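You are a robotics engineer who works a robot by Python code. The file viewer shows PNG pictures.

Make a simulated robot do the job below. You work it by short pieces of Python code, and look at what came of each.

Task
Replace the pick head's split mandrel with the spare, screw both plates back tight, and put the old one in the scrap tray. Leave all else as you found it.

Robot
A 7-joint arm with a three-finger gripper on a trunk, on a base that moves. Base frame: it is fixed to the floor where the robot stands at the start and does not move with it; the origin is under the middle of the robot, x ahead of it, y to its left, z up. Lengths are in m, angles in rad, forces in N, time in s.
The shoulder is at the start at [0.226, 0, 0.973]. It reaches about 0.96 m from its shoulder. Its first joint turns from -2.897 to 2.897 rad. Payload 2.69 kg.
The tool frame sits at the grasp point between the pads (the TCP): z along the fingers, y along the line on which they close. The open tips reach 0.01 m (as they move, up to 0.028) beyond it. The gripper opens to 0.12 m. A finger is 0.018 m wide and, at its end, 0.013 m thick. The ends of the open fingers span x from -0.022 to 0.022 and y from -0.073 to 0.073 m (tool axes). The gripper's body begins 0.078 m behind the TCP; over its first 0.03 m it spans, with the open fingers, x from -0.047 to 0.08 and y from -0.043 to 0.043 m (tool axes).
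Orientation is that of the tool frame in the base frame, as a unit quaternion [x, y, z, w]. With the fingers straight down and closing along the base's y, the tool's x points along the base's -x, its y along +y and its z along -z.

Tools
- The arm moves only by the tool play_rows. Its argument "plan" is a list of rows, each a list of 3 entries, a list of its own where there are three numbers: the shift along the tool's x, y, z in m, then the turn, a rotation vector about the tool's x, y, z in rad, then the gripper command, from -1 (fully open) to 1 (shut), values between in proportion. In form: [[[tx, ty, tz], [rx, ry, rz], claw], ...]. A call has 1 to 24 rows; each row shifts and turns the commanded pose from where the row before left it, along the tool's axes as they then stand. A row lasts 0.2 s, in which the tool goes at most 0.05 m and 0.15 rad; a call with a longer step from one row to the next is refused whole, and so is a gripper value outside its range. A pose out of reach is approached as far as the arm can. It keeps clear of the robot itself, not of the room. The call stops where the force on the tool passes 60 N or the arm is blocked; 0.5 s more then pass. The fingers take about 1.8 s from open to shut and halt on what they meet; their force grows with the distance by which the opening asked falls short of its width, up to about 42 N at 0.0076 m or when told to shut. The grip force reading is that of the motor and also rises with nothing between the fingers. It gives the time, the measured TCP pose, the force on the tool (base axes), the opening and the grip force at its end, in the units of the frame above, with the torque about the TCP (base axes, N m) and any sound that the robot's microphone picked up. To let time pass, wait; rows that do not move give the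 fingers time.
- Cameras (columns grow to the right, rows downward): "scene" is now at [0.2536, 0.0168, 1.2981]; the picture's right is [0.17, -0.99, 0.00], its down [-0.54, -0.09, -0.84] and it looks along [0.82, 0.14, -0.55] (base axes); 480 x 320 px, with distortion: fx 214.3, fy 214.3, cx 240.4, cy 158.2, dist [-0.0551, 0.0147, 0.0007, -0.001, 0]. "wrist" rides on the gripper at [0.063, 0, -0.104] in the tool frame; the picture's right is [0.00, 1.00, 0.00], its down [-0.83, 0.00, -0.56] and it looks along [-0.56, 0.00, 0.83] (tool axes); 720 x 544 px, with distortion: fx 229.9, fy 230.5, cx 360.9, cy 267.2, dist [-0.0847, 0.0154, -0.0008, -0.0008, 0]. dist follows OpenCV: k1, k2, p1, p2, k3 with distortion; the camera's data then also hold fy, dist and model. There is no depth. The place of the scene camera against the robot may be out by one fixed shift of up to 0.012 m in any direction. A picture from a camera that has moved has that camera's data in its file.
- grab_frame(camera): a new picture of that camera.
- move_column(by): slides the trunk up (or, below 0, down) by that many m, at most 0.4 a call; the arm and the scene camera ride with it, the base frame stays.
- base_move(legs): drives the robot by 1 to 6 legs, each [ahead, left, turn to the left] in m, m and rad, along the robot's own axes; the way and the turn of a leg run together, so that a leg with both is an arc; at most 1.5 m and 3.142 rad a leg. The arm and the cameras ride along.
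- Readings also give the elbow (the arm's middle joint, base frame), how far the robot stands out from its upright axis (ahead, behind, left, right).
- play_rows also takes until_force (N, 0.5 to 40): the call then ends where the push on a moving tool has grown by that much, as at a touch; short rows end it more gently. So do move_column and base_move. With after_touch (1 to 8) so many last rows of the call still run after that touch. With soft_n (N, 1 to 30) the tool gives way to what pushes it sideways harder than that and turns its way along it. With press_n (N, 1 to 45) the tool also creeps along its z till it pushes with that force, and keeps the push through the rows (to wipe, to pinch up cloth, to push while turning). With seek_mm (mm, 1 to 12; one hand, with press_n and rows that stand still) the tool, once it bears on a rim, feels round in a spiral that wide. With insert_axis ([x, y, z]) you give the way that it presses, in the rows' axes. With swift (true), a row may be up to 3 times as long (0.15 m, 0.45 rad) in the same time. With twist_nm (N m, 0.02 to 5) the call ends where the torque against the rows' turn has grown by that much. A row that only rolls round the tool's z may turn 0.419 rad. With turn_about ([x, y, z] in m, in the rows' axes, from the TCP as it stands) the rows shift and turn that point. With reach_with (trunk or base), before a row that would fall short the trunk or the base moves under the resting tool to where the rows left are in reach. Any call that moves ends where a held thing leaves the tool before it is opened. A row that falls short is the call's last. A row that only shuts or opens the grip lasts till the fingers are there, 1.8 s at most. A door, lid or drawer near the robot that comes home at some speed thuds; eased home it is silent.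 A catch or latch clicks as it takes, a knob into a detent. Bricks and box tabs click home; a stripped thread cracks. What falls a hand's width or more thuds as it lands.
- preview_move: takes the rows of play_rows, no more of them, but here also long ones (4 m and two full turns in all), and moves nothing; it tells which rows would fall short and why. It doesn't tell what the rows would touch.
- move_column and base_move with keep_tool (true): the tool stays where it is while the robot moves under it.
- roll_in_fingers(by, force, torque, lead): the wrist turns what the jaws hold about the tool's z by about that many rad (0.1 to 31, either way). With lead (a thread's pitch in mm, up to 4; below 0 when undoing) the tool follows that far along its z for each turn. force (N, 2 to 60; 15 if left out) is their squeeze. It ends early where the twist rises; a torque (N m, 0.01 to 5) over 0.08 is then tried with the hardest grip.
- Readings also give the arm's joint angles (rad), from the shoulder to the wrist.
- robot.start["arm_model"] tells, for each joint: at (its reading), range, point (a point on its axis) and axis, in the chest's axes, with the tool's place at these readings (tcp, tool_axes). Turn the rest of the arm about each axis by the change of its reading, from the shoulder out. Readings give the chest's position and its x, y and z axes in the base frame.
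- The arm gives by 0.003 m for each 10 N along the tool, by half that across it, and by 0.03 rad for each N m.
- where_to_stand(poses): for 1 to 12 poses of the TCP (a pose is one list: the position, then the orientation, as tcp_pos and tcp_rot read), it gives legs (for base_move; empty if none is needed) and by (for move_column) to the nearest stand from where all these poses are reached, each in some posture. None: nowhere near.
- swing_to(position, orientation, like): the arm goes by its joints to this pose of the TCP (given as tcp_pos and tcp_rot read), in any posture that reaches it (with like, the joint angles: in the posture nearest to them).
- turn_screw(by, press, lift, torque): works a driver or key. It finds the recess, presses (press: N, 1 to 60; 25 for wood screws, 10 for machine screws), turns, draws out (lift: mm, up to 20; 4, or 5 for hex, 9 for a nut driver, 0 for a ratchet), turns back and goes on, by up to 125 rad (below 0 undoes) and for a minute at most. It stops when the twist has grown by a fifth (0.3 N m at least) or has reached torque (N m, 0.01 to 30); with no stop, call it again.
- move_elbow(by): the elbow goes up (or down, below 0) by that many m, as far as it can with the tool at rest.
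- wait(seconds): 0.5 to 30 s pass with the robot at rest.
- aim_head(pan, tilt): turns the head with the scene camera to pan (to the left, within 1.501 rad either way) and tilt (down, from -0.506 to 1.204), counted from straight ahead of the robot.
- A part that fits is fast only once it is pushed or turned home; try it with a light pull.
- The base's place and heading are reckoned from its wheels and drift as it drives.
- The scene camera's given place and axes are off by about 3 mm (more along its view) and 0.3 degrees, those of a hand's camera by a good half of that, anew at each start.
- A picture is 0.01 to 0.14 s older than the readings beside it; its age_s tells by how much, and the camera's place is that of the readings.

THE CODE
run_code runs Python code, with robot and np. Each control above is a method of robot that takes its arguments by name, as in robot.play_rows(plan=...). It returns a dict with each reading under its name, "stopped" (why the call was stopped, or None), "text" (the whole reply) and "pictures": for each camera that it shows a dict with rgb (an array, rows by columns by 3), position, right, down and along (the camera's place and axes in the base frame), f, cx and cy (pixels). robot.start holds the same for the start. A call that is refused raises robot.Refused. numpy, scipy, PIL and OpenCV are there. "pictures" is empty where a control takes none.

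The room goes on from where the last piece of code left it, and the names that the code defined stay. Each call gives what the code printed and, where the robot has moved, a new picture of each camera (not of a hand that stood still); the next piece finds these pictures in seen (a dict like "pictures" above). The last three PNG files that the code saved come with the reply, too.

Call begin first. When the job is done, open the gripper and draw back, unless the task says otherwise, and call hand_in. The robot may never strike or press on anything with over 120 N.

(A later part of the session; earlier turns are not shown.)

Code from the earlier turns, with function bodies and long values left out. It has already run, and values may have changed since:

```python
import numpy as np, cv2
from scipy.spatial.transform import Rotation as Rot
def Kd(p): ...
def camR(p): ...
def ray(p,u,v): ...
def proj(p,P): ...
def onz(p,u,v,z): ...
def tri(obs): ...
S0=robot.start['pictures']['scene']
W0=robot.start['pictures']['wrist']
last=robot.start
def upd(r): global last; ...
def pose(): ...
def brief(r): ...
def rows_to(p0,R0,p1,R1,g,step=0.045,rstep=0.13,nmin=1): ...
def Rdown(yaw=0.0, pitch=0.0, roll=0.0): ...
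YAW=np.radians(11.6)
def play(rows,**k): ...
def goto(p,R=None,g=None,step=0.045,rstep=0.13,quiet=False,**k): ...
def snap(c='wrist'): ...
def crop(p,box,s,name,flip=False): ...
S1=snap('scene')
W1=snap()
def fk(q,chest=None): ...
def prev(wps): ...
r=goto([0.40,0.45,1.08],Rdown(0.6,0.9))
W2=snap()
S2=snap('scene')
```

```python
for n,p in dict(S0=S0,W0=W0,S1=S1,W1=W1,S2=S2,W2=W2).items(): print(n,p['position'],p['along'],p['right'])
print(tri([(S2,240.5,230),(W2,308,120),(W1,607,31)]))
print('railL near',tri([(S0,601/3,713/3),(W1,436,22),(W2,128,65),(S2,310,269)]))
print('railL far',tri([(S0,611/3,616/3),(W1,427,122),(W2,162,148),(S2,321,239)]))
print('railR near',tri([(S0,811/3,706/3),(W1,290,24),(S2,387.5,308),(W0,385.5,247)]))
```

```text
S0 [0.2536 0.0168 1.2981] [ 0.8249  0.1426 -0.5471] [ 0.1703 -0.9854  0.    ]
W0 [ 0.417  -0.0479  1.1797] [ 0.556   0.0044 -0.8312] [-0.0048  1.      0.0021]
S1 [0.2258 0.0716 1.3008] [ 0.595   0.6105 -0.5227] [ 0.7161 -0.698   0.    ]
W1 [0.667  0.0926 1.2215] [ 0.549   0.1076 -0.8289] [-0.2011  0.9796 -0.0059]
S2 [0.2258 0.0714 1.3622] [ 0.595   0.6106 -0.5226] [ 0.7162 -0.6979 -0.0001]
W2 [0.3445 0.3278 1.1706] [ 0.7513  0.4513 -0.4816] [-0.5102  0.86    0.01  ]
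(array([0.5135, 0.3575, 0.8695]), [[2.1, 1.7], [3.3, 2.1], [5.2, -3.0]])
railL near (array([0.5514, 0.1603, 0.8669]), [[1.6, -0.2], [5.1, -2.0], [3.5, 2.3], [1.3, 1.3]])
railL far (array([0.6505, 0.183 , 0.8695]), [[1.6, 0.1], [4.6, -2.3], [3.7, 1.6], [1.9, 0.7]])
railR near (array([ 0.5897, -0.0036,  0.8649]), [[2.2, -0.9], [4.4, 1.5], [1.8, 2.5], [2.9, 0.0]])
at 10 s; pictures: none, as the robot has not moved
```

```python
print(tri([(W2,308,120),(W1,607,31)]))
print('railL near',tri([(W1,436,22),(W2,128,65)]))
print('railL far',tri([(W1,427,122),(W2,162,148)]))
print('railR near',tri([(W1,290,24),(W0,385.5,247)]))
print('railR far',tri([(W1,300,124),(W0,394,297)]))
print('tray corner',tri([(W1,116,57),(W0,266,292)]))
print('baseplate',tri([(W1,406,154),(W2,166,165),(W0,472.5,300.5)]))
crop(W1,(240,0,480,180),5,'a.png');crop(W0,(340,220,500,340),7,'b.png');crop(W2,(0,40,240,220),5,'c.png')
```

```text
(array([0.5151, 0.354 , 0.8672]), [[0.5, 1.0], [-0.6, -0.9]])
railL near (array([0.5531, 0.1557, 0.8634]), [[-0.1, -0.2], [0.2, 0.2]])
railL far (array([0.6537, 0.1777, 0.8665]), [[-0.5, -0.7], [0.7, 0.6]])
railR near (array([ 0.5894, -0.0083,  0.8656]), [[0.2, -0.1], [-0.1, 0.1]])
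railR far (array([0.6908, 0.0128, 0.8672]), [[0.7, -0.3], [-0.5, 0.3]])
tray corner (array([ 0.6575, -0.2008,  0.8928]), [[-1.2, 0.0], [0.6, -0.4]])
baseplate (array([0.7035, 0.1681, 0.8543]), [[1.3, 2.7], [-2.8, 1.1], [-0.0, -3.1]])
at 10 s; pictures: a.png, b.png, c.png
```

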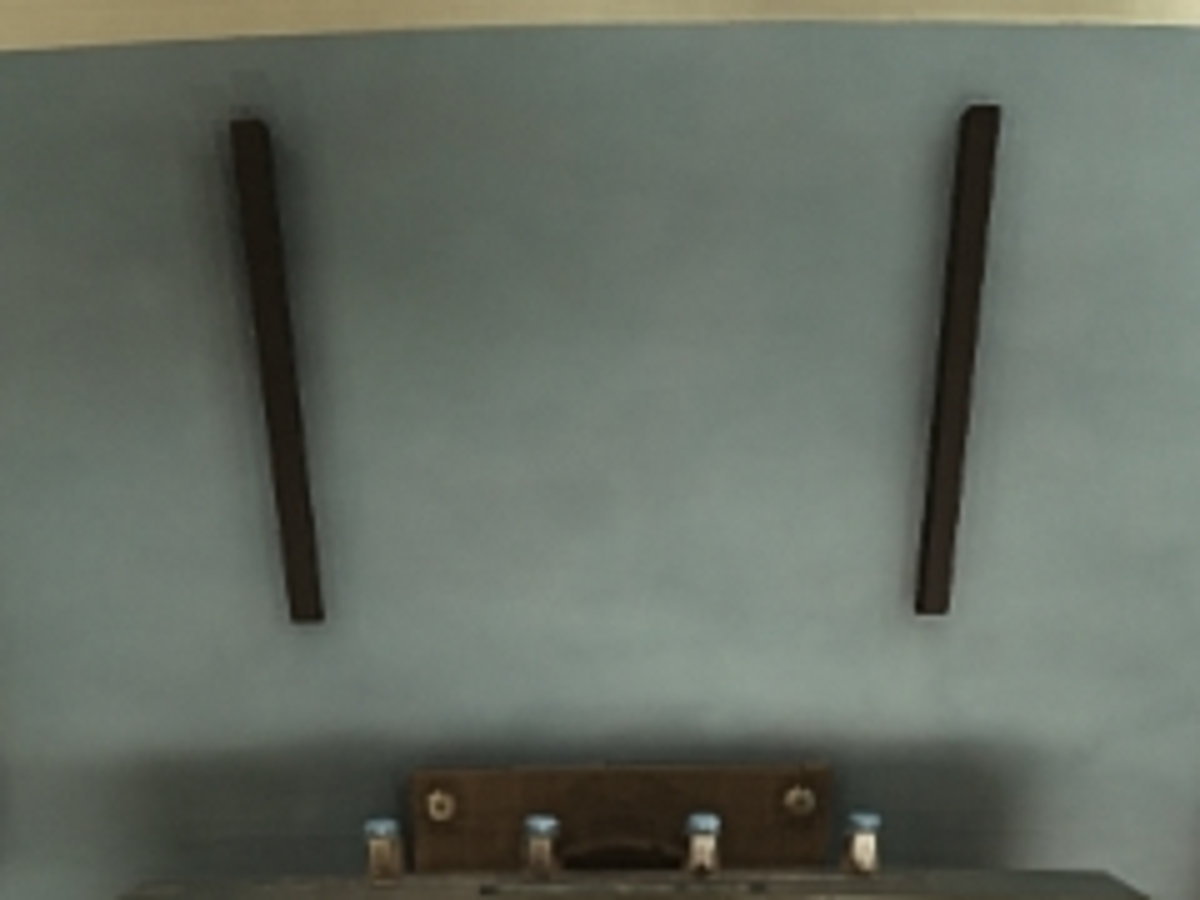

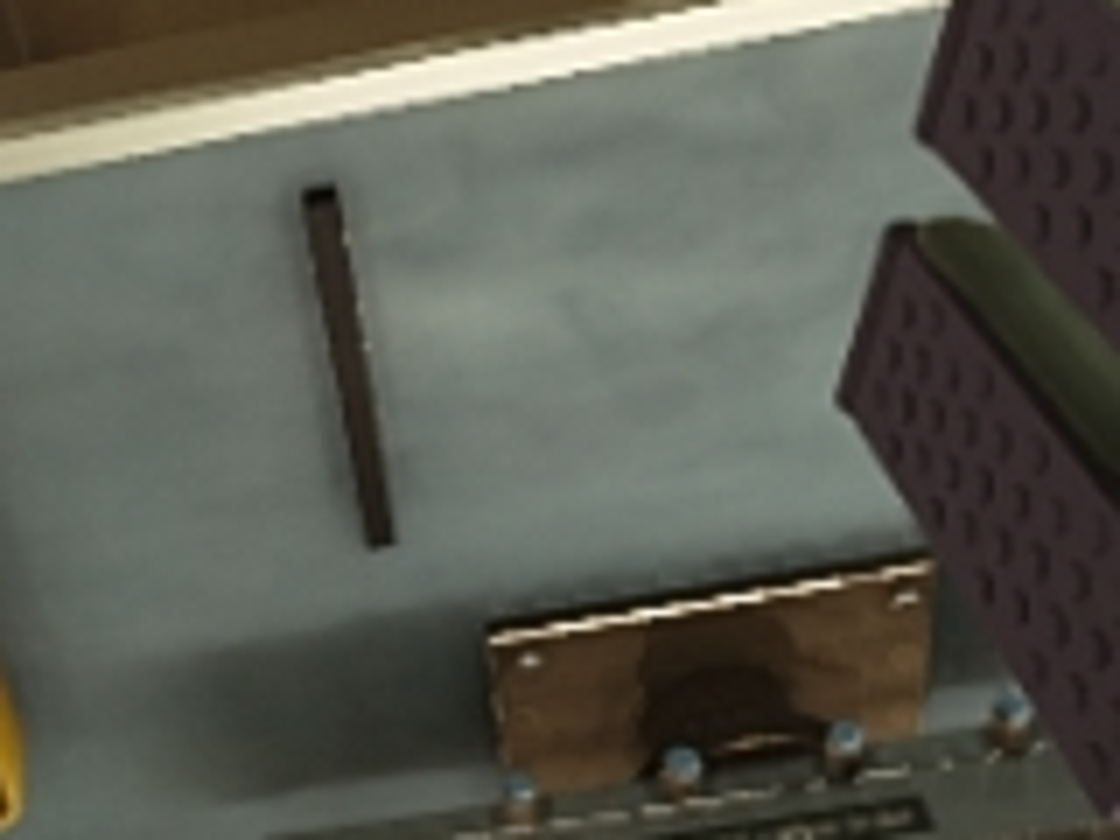

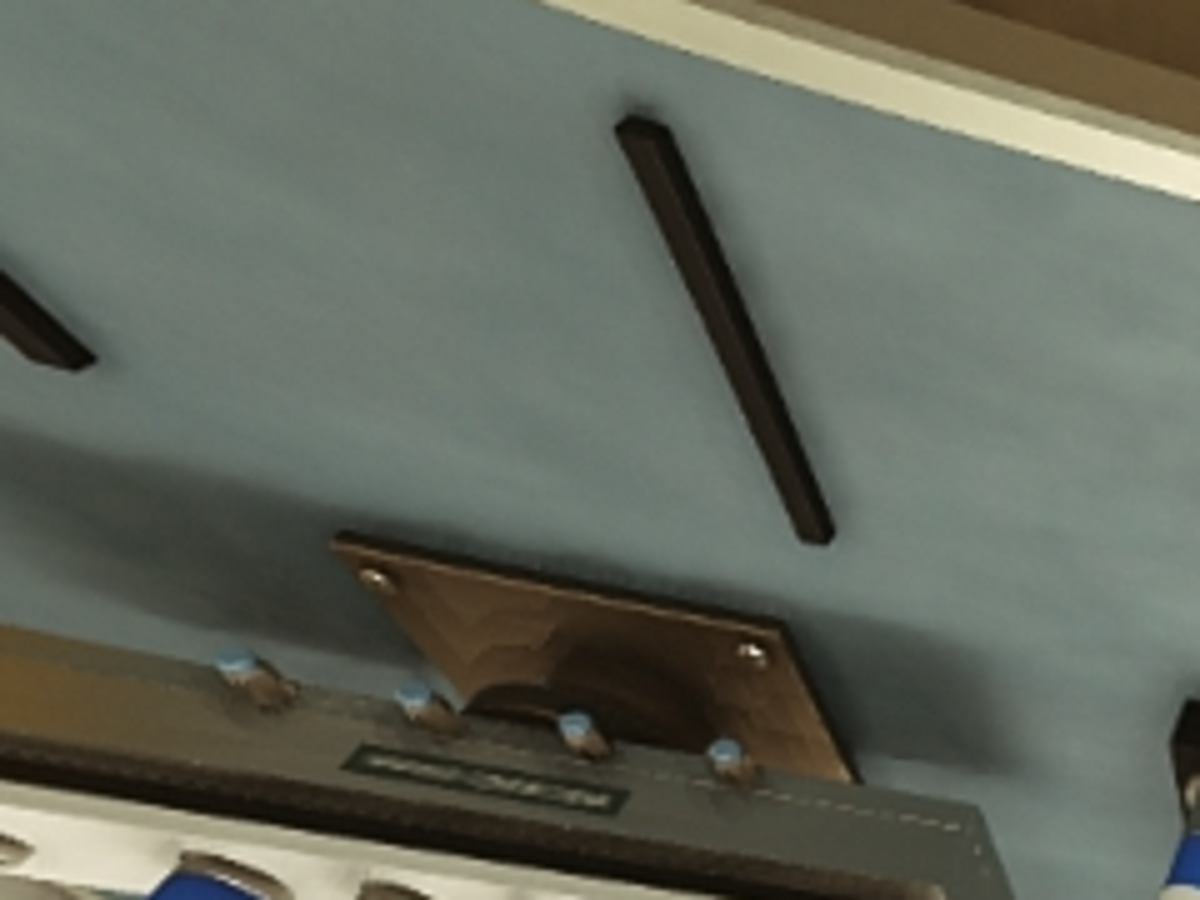

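```python
r=goto([0.39,0.50,1.05],Rdown(0.6,0.5))
W3=snap();crop(W3,(240,90,560,380),4.4,'w.png',True)
```

```text
t 11.0 pos [0.3886, 0.4984, 1.0496] rot [-0.286, 0.925, 0.073, 0.238] F [1.0, -1.0, 0.2] T [0.02, 0.01, 0.03] w 0.1196 ff 0.1 stop None
at 11 s; pictures: scene, wrist, w.png
```

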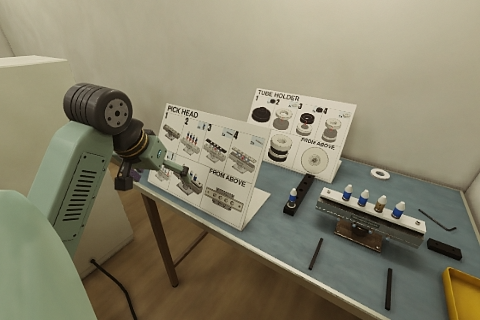

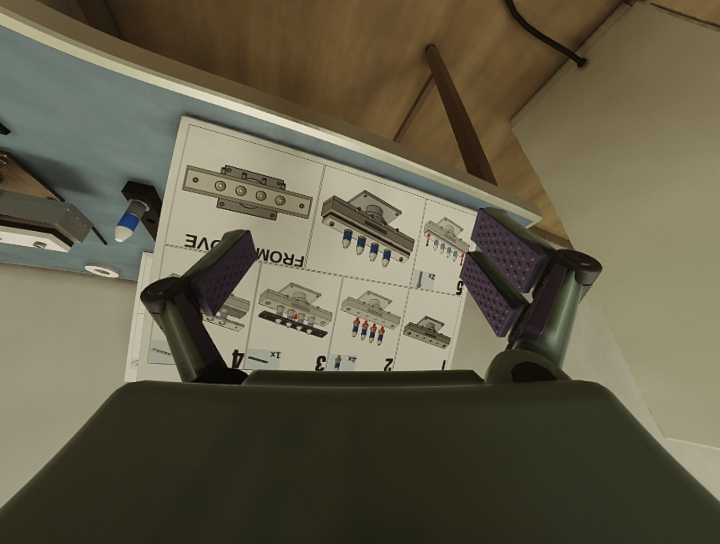

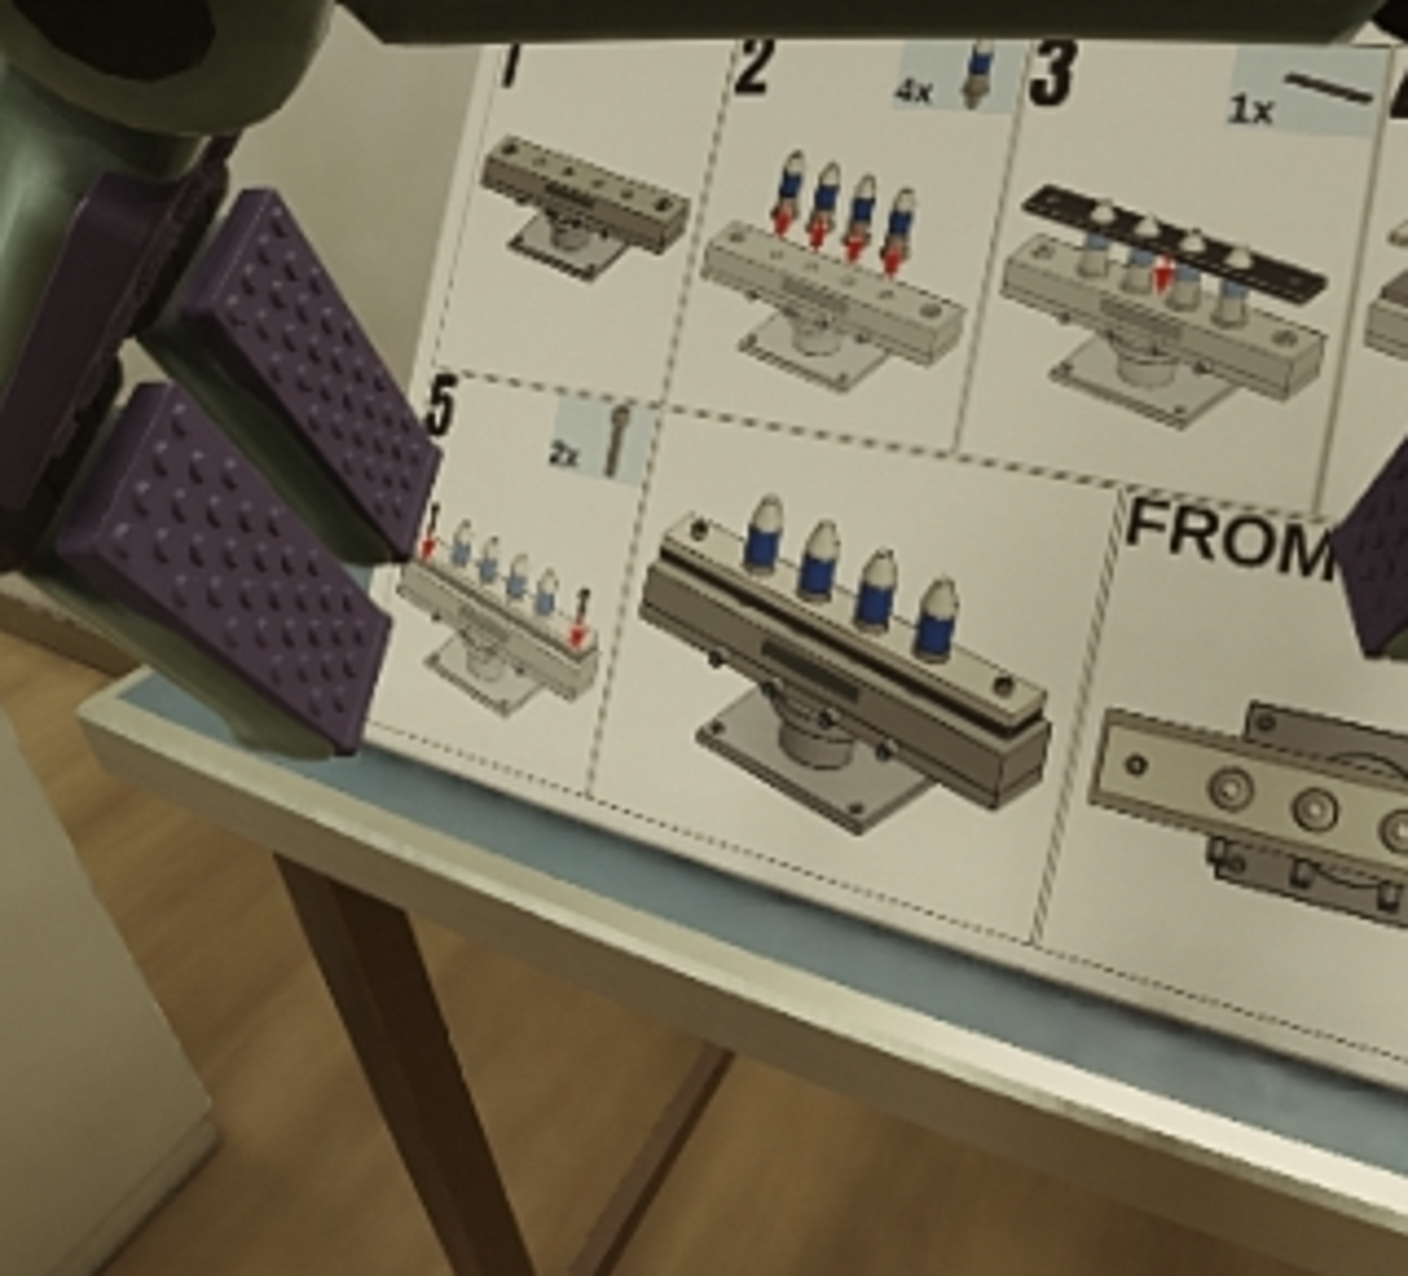

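```python
goto([0.44,0.36,1.11],Rdown(0.5,0.3));goto([0.55,0.15,1.12],Rdown(0.4,0.0))
r=upd(robot.aim_head(pan=0.17,tilt=0.65))
r=goto([0.72,0.11,1.08],Rdown(YAW));print(r['text'])
def still(t=0.5):
    return upd(robot.wait(seconds=t))
still();A1=snap();crop(A1,(160,60,560,360),3.5,'w.png',True)
```

```text
t 12.4 pos [0.4462, 0.3592, 1.1109] rot [-0.248, 0.957, 0.039, 0.145] F [-0.7, 0.8, 0.5] T [0.0, 0.0, -0.03] w 0.1196 ff 0.0 stop None
t 14.1 pos [0.5443, 0.1512, 1.1215] rot [-0.197, 0.98, 0.001, 0.001] F [-0.7, -0.1, 0.2] T [-0.02, 0.04, -0.01] w 0.1196 ff 0.0 stop None
t 17.1 pos [0.7209, 0.1095, 1.0785] rot [-0.101, 0.995, 0.0, 0.0] F [0.0, -0.9, -0.3] T [0.01, -0.02, 0.04] w 0.1196 ff 0.0 stop None
time_s: 17.1
tcp_pos: [0.7209, 0.1095, 1.0785]
tcp_rot: [-0.101, 0.995, 0.0, 0.0]
contact_force: [0.0, -0.9, -0.3]
wrist_torque: [0.01, -0.02, 0.04]
width: 0.1196
finger_force: 0.0
joint angles: [-1.023, 1.939, 1.216, 1.475, 1.211, 1.936, 2.353]
elbow: [0.4274, 0.2651, 1.176]
joints allow a turn about the tool's z of: [0.524, -5.411]
trunk travel left (down, up): [-0.61, 0.003]
robot x, y, heading: [-0.0013, 0.0009, -0.002]
stands out: [0.772, 0.306, 0.335, 0.306]
chest position: [0.1259, -0.0002, 1.0329]
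chest axes: [[1.0, 0.0001, 0.0001], [-0.0001, 1.0, 0.0], [-0.0001, 0.0, 1.0]]
head pan, tilt: [0.171, 0.649]
at 18 s; pictures: scene, wrist, w.png
```

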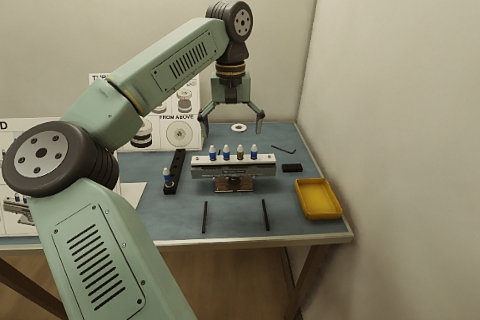

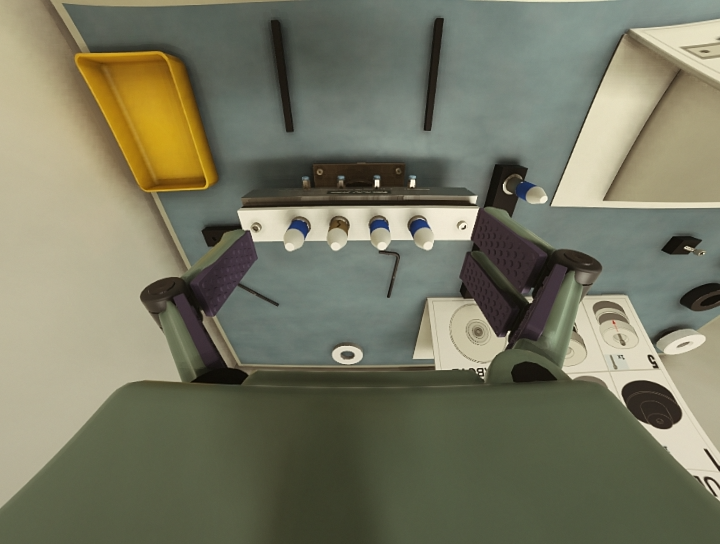

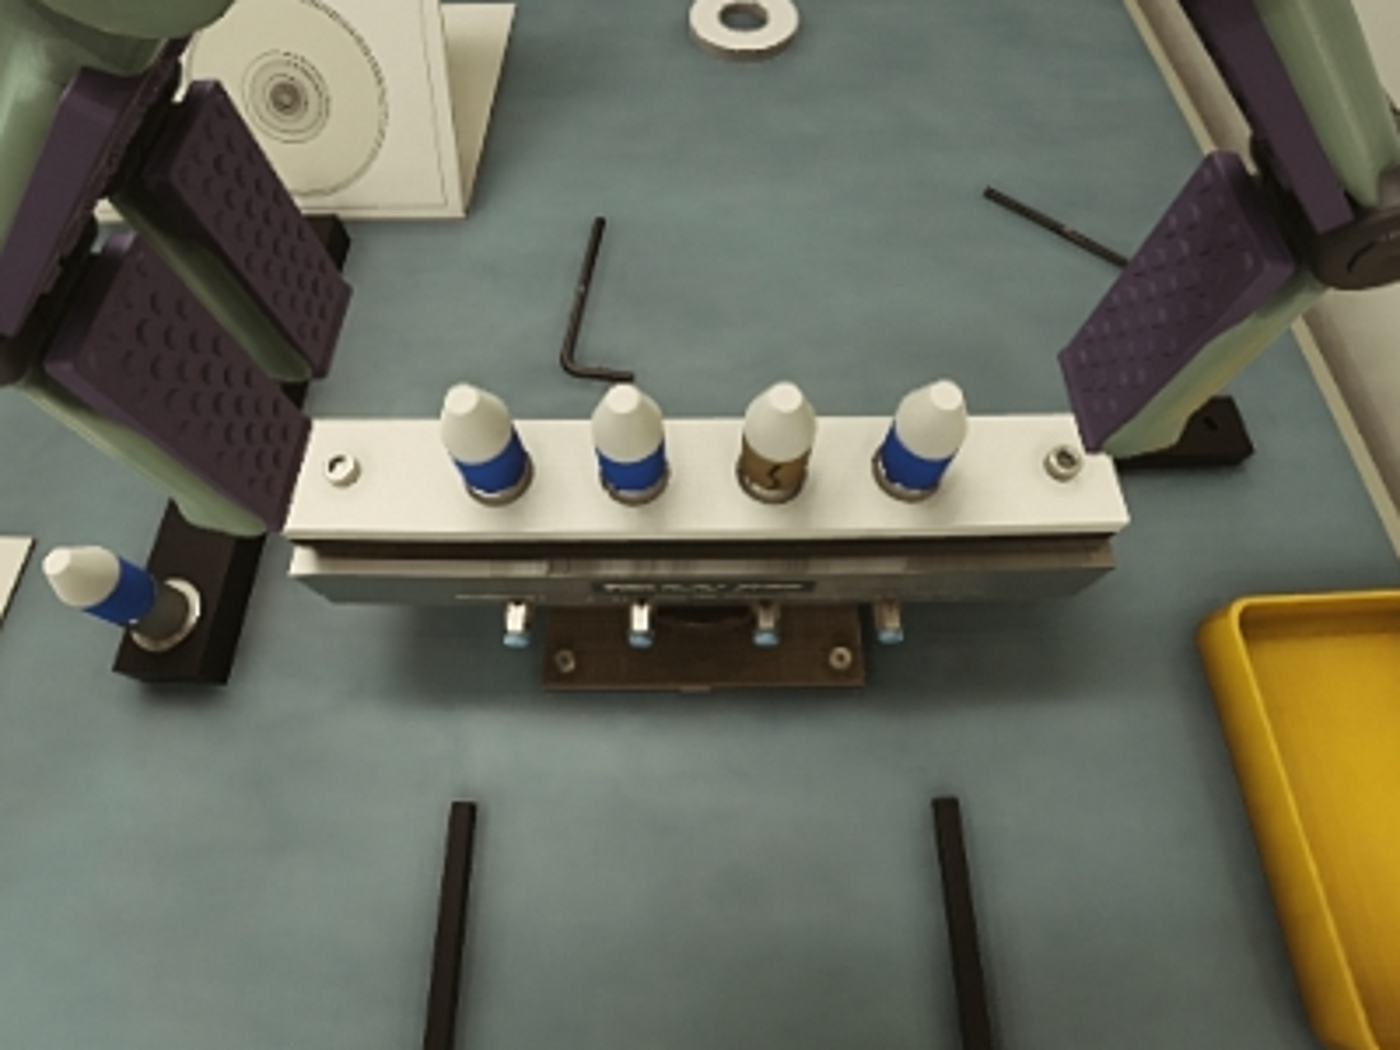

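```python
RB=Rot.from_euler('z',YAW); O=np.array([0.75,0.11,0.])
def B(u,v,z): return O+RB.apply([u,v,z])
def toB(P): return RB.inv().apply(np.array(P)-O)
goto(B(0.03,0.09,1.07),Rdown(YAW));still();A2=snap()
goto(B(0.03,-0.12,1.07),Rdown(YAW));still();A3=snap()
goto(B(0.13,-0.05,1.07),Rdown(YAW));still();A4=snap()
crop(A2,(120,0,620,330),2.8,'a.png');crop(A3,(120,0,620,330),2.8,'b.png');crop(A4,(120,0,620,330),2.8,'c.png')
```

```text
t 18.7 pos [0.7633, 0.2038, 1.071] rot [-0.1, 0.995, -0.005, -0.003] F [-0.3, -0.2, -0.8] T [0.1, -0.02, 0.0] w 0.1196 ff 0.0 stop None
t 20.7 pos [0.8005, -0.0046, 1.0671] rot [-0.1, 0.995, -0.001, -0.001] F [-1.4, 0.5, 0.4] T [0.0, 0.01, -0.02] w 0.1196 ff 0.1 stop None
t 24.7 pos [0.8892, 0.0884, 1.0715] rot [-0.102, 0.995, 0.002, -0.001] F [0.2, 0.5, 0.3] T [0.0, -0.05, 0.0] w 0.1196 ff 0.1 stop None
at 25 s; pictures: scene, wrist, a.png, b.png, c.png
```

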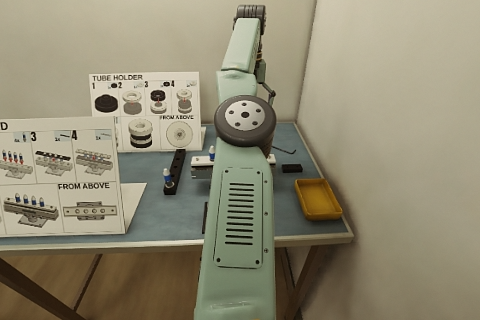

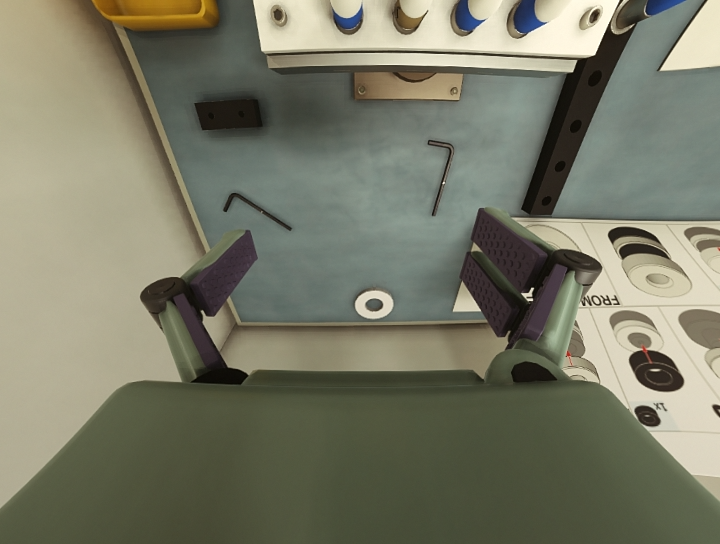

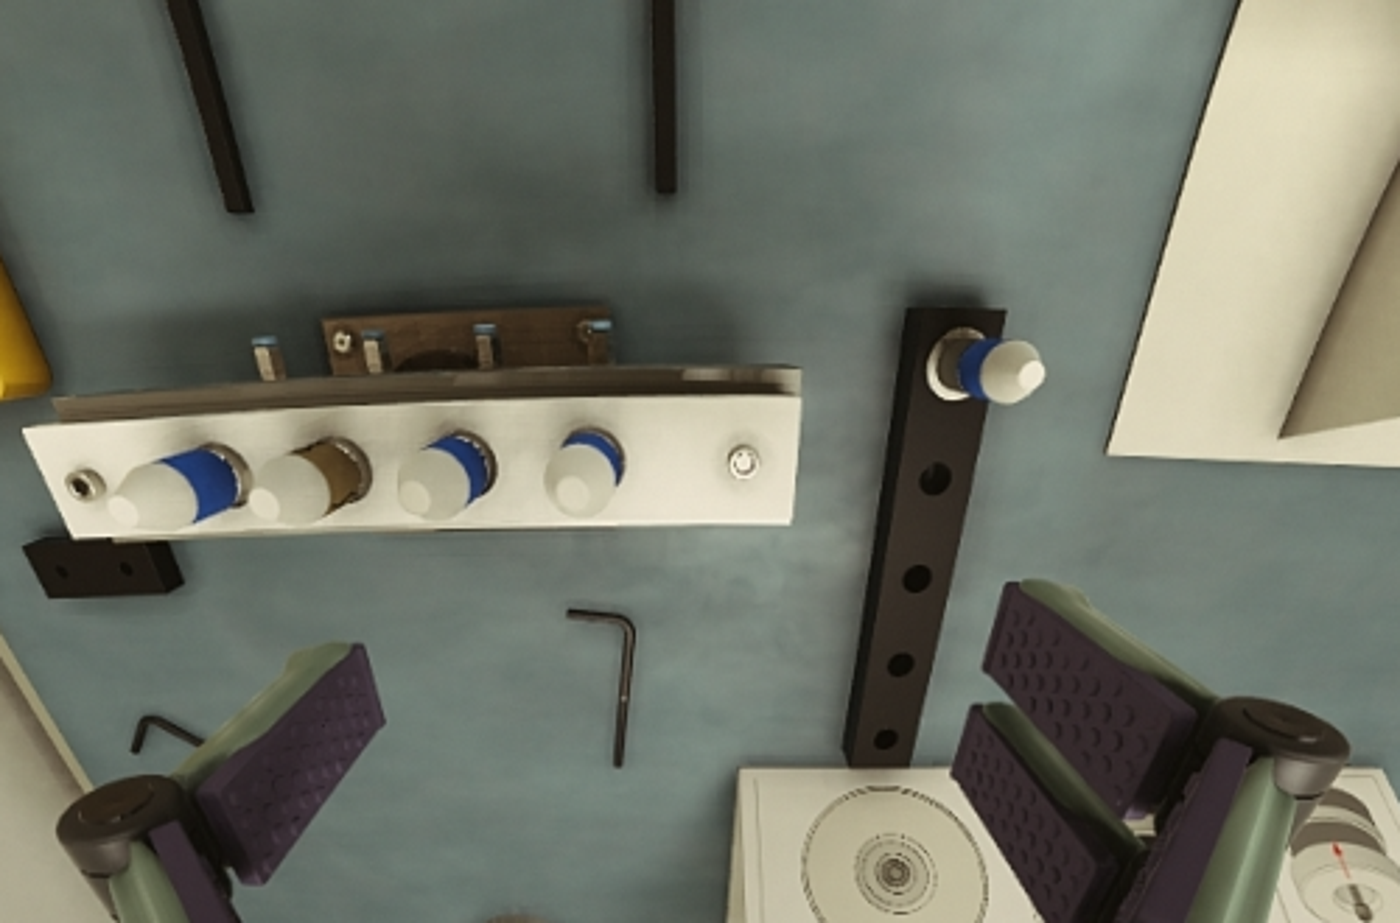

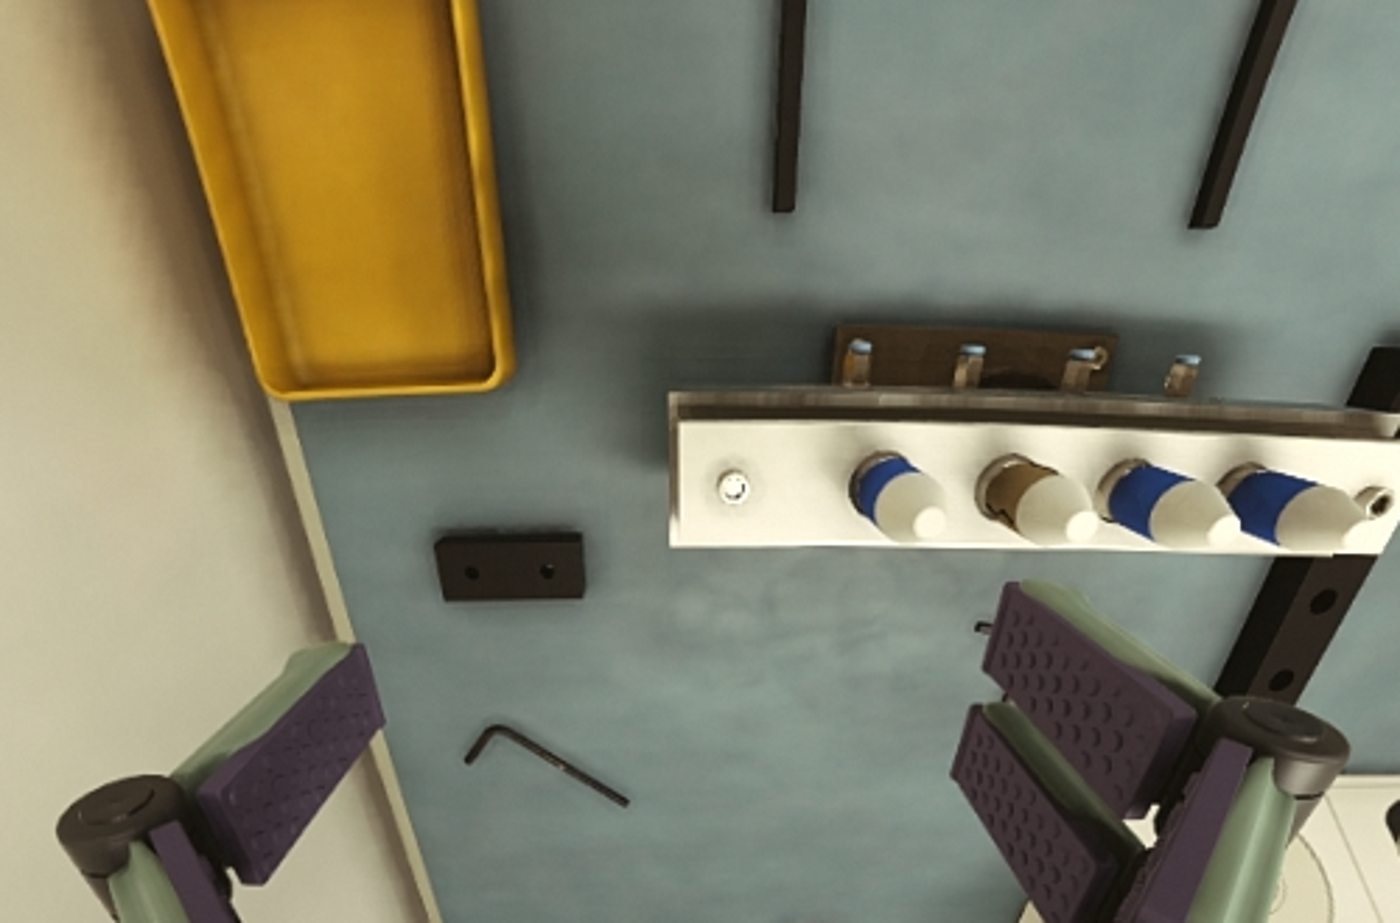

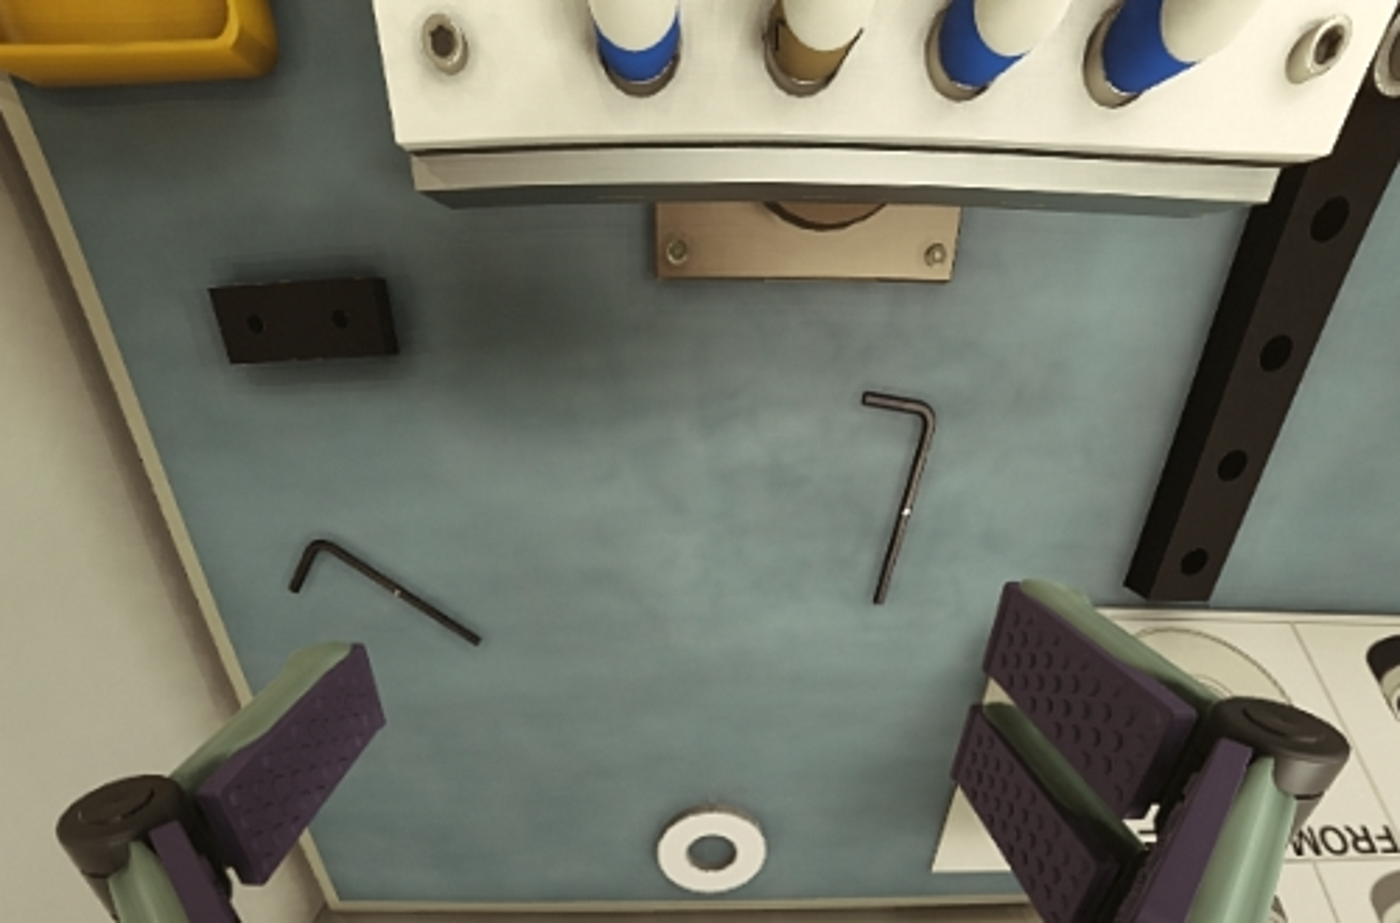

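```python
print(last['text'])
def c28(X,Y): return (120+(X+.5)/2.8-.5,(Y+.5)/2.8-.5)
def cA1(X,Y): return (560-(X+.5)/3.5-.5,360-(Y+.5)/3.5-.5)
def T(name,a1=None,a2=None,a3=None,a4=None):
    obs=[]
    if a1: obs.append((A1,*cA1(*a1)))
    for p,a in ((A2,a2),(A3,a3),(A4,a4)):
        if a: obs.append((p,*c28(*a)))
    P,res=tri(obs);print(name,toB(P),res);return P
T('screwR',(1066,459),(80,484),(733,487),(441,38))
T('screwL',(339,464),(744,463),(1379,502),(1328,42))
T('m1(L)',(461,401),(571,495))
T('m2',(621,401),(415,499),(1221,530))
T('m3',(786,400),(262,503),(1079,526))
T('m4',(946,399),(123,510),(929,521))
T('plate nearR',(1128,519),(24,428),(679,421))
T('plate farR',None,(75,538),(679,546),(396,145))
T('plate nearL',(287,530),(800,398))
T('plate farL',(314,421),(790,524),None,(1331,154))
T('body nearR',(1113,566),(54,398),(669,392))
T('body nearL',(291,575),(801,368))
T('body farR',None,None,(670,547),(415,189))
T('spare tip',(58,564),(1031,373))
T('blockhole1',None,(62,571),(472,573),(255,323))
T('blockhole2',None,(126,568),(547,571),(340,319))
T('rackhole2',None,(934,479),None,(1330,218))
T('rackhole3',None,(917,578),(1323,601),(1275,353))
T('key1 long end',(600,219),(619,765),None,(879,602))
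T('key1 short end',(632,376),(568,614),(977,627),(864,398))
T('key2 long end',(987,190),None,(628,803),(479,641))
T('key2 short end',None,(134,751),(468,762),(294,590))
T('railR far',(944,799),(241,211),(783,211))
T('railL far',(463,802),(665,193),(1202,228))
```

```text
time_s: 25.2
tcp_pos: [0.8893, 0.0883, 1.0715]
tcp_rot: [-0.102, 0.995, 0.002, 0.0]
contact_force: [-0.1, 0.0, -0.2]
mean force: [-0.02, -0.04, 0.05]
wrist_torque: [-0.03, 0.01, -0.01]
width: 0.1196
finger_force: 0.0
joint angles: [-0.264, 1.955, 1.529, 0.244, 1.517, 1.955, 2.941]
elbow: [0.5589, 0.0512, 1.1704]
trunk travel left (down, up): [-0.612, 0.001]
robot x, y, heading: [-0.0012, 0.0009, -0.002]
stands out: [0.939, 0.306, 0.306, 0.306]
chest position: [0.1255, -0.0, 1.0344]
chest axes: [[1.0, 0.0, 0.0], [0.0, 1.0, 0.0], [0.0, 0.0, 1.0]]
head pan, tilt: [0.171, 0.649]
screwR [ 0.0059 -0.1058  0.9661] [[0.3, 0.1], [-0.5, 0.4], [0.3, -1.1], [0.0, 1.1]]
screwL [0.0032 0.1101 0.9663] [[0.4, 0.1], [-0.6, -0.6], [0.9, -0.4], [-1.6, 2.1]]
m1(L) [0.0048 0.0635 1.0041] [[-0.4, 0.5], [0.4, -0.7]]
m2 [0.0053 0.0229 1.0047] [[-0.0, 1.0], [0.3, -0.5], [-0.2, -0.8]]
m3 [ 0.0054 -0.0184  1.0055] [[0.2, 1.1], [0.2, -0.0], [-0.2, -1.3]]
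m4 [ 0.0056 -0.0589  1.0055] [[0.4, 1.0], [-0.1, -0.3], [-0.4, -1.0]]
plate nearR [-0.0111 -0.1228  0.96  ] [[0.5, -0.2], [-0.5, 0.3], [-0.2, -0.1]]
plate farR [ 0.0252 -0.1221  0.9609] [[-0.6, 0.9], [0.3, -1.6], [0.5, 1.3]]
plate nearL [-0.013   0.1281  0.952 ] [[0.5, -0.5], [-0.5, 0.7]]
plate farL [0.0214 0.1263 0.9612] [[1.8, 1.4], [-0.8, -2.0], [-2.7, 1.4]]
body nearR [-0.0181 -0.126   0.9393] [[0.1, 0.4], [0.2, 0.3], [-0.1, -0.8]]
body nearL [-0.0215  0.1308  0.9362] [[-0.1, 0.1], [0.1, -0.2]]
body farR [ 0.0316 -0.125   0.9439] [[0.5, -0.4], [-0.6, 0.5]]
spare tip [-0.0228  0.2046  0.9435] [[-0.1, 0.1], [0.1, -0.1]]
blockhole1 [ 0.0623 -0.2193  0.8781] [[-0.2, 0.3], [0.1, -0.6], [0.2, 0.4]]
blockhole2 [ 0.0621 -0.184   0.877 ] [[-0.1, 0.3], [0.0, -0.5], [0.1, 0.2]]
rackhole2 [0.0216 0.2009 0.8853] [[-0.1, -0.2], [0.1, 0.3]]
rackhole3 [0.0669 0.2028 0.8828] [[-0.2, -0.0], [0.5, -0.3], [-0.4, 0.5]]
key1 long end [0.1875 0.0558 0.8641] [[0.6, 0.1], [-0.3, -0.1], [-0.4, 0.1]]
key1 short end [0.0937 0.0339 0.8632] [[0.3, 0.2], [-0.3, -0.2], [0.4, -0.4], [-0.5, 0.6]]
key2 long end [ 0.2083 -0.1522  0.8666] [[0.5, 0.3], [-0.2, -0.2], [-0.4, -0.2]]
key2 short end [ 0.18   -0.245   0.8649] [[0.1, 0.3], [0.1, -0.3], [-0.2, 0.0]]
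railR far [-0.0775 -0.0833  0.8633] [[0.5, 0.6], [-0.1, 0.3], [-0.3, -1.0]]
railL far [-0.0792  0.0854  0.8637] [[-0.1, 0.7], [0.2, -0.3], [-0.0, -0.6]]
at 25 s; pictures: none, as the robot has not moved
```

```python
VIEWS={}
def view(name,t=0.5):
    r=still(t);p=dict(snap());p['tcp']=np.array(r['tcp_pos']);p['rot']=np.array(r['tcp_rot']);p['q']=r['joint angles'];VIEWS[name]=p;return p
goto(B(0.0,0.0,1.06),Rdown(YAW));view('y0');print(last['joint angles'],last['elbow'])
goto(B(0.0,0.0,1.06),Rdown(YAW+0.785));view('y45');print(last['joint angles'],last['elbow'])
goto(B(0.0,0.0,1.06),Rdown(YAW+1.571));view('y90');print(last['joint angles'],last['elbow'])
goto(B(0.0,0.0,1.06),Rdown(YAW+2.356));view('y135');print(last['joint angles'],last['elbow'])
goto(B(0.0,0.0,1.06),Rdown(YAW+3.14));view('y180');print(last['joint angles'],last['elbow'])
for n,f in (('y45','a.png'),('y90','b.png'),('y180','c.png')): crop(VIEWS[n],(120,0,620,380),2.8,f)
```

```text
t 26.9 pos [0.7493, 0.1106, 1.0586] rot [-0.101, 0.995, 0.001, 0.003] F [0.1, -1.0, 0.1] T [-0.01, 0.01, 0.02] w 0.1196 ff 0.0 stop None
[-0.969, 1.923, 1.285, 1.408, 1.253, 1.892, 2.396] [0.4427, 0.2564, 1.17]
t 29.4 pos [0.7515, 0.1119, 1.063] rot [-0.473, 0.881, 0.002, 0.001] F [0.5, -0.3, -0.5] T [0.02, 0.01, -0.02] w 0.1196 ff 0.1 stop None
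[-0.976, 1.986, 1.351, 1.393, 1.189, 1.845, 1.644] [0.4372, 0.2517, 1.1869]
t 32.3 pos [0.7495, 0.1087, 1.0586] rot [0.777, -0.63, -0.001, 0.002] F [0.2, -0.6, -0.8] T [-0.01, 0.02, 0.02] w 0.1196 ff 0.1 stop None
[-0.995, 2.046, 1.422, 1.403, 1.112, 1.782, 0.869] [0.4286, 0.2463, 1.2037]
t 34.5 pos [0.749, 0.1101, 1.0602] rot [0.957, -0.289, 0.002, 0.001] F [0.1, 0.2, 0.2] T [0.0, -0.02, -0.02] w 0.1196 ff 0.0 stop None
[-0.998, 2.033, 1.4, 1.408, 1.131, 1.789, 0.086] [0.4285, 0.2513, 1.2022]
t 36.7 pos [0.7511, 0.1109, 1.0605] rot [0.995, 0.102, 0.002, 0.0] F [-0.7, 0.2, -0.9] T [-0.03, 0.02, -0.03] w 0.1196 ff 0.0 stop None
[-0.998, 2.072, 1.443, 1.4, 1.094, 1.763, -0.684] [0.4252, 0.2452, 1.2132]
at 37 s; pictures: scene, wrist, a.png, b.png, c.png
```

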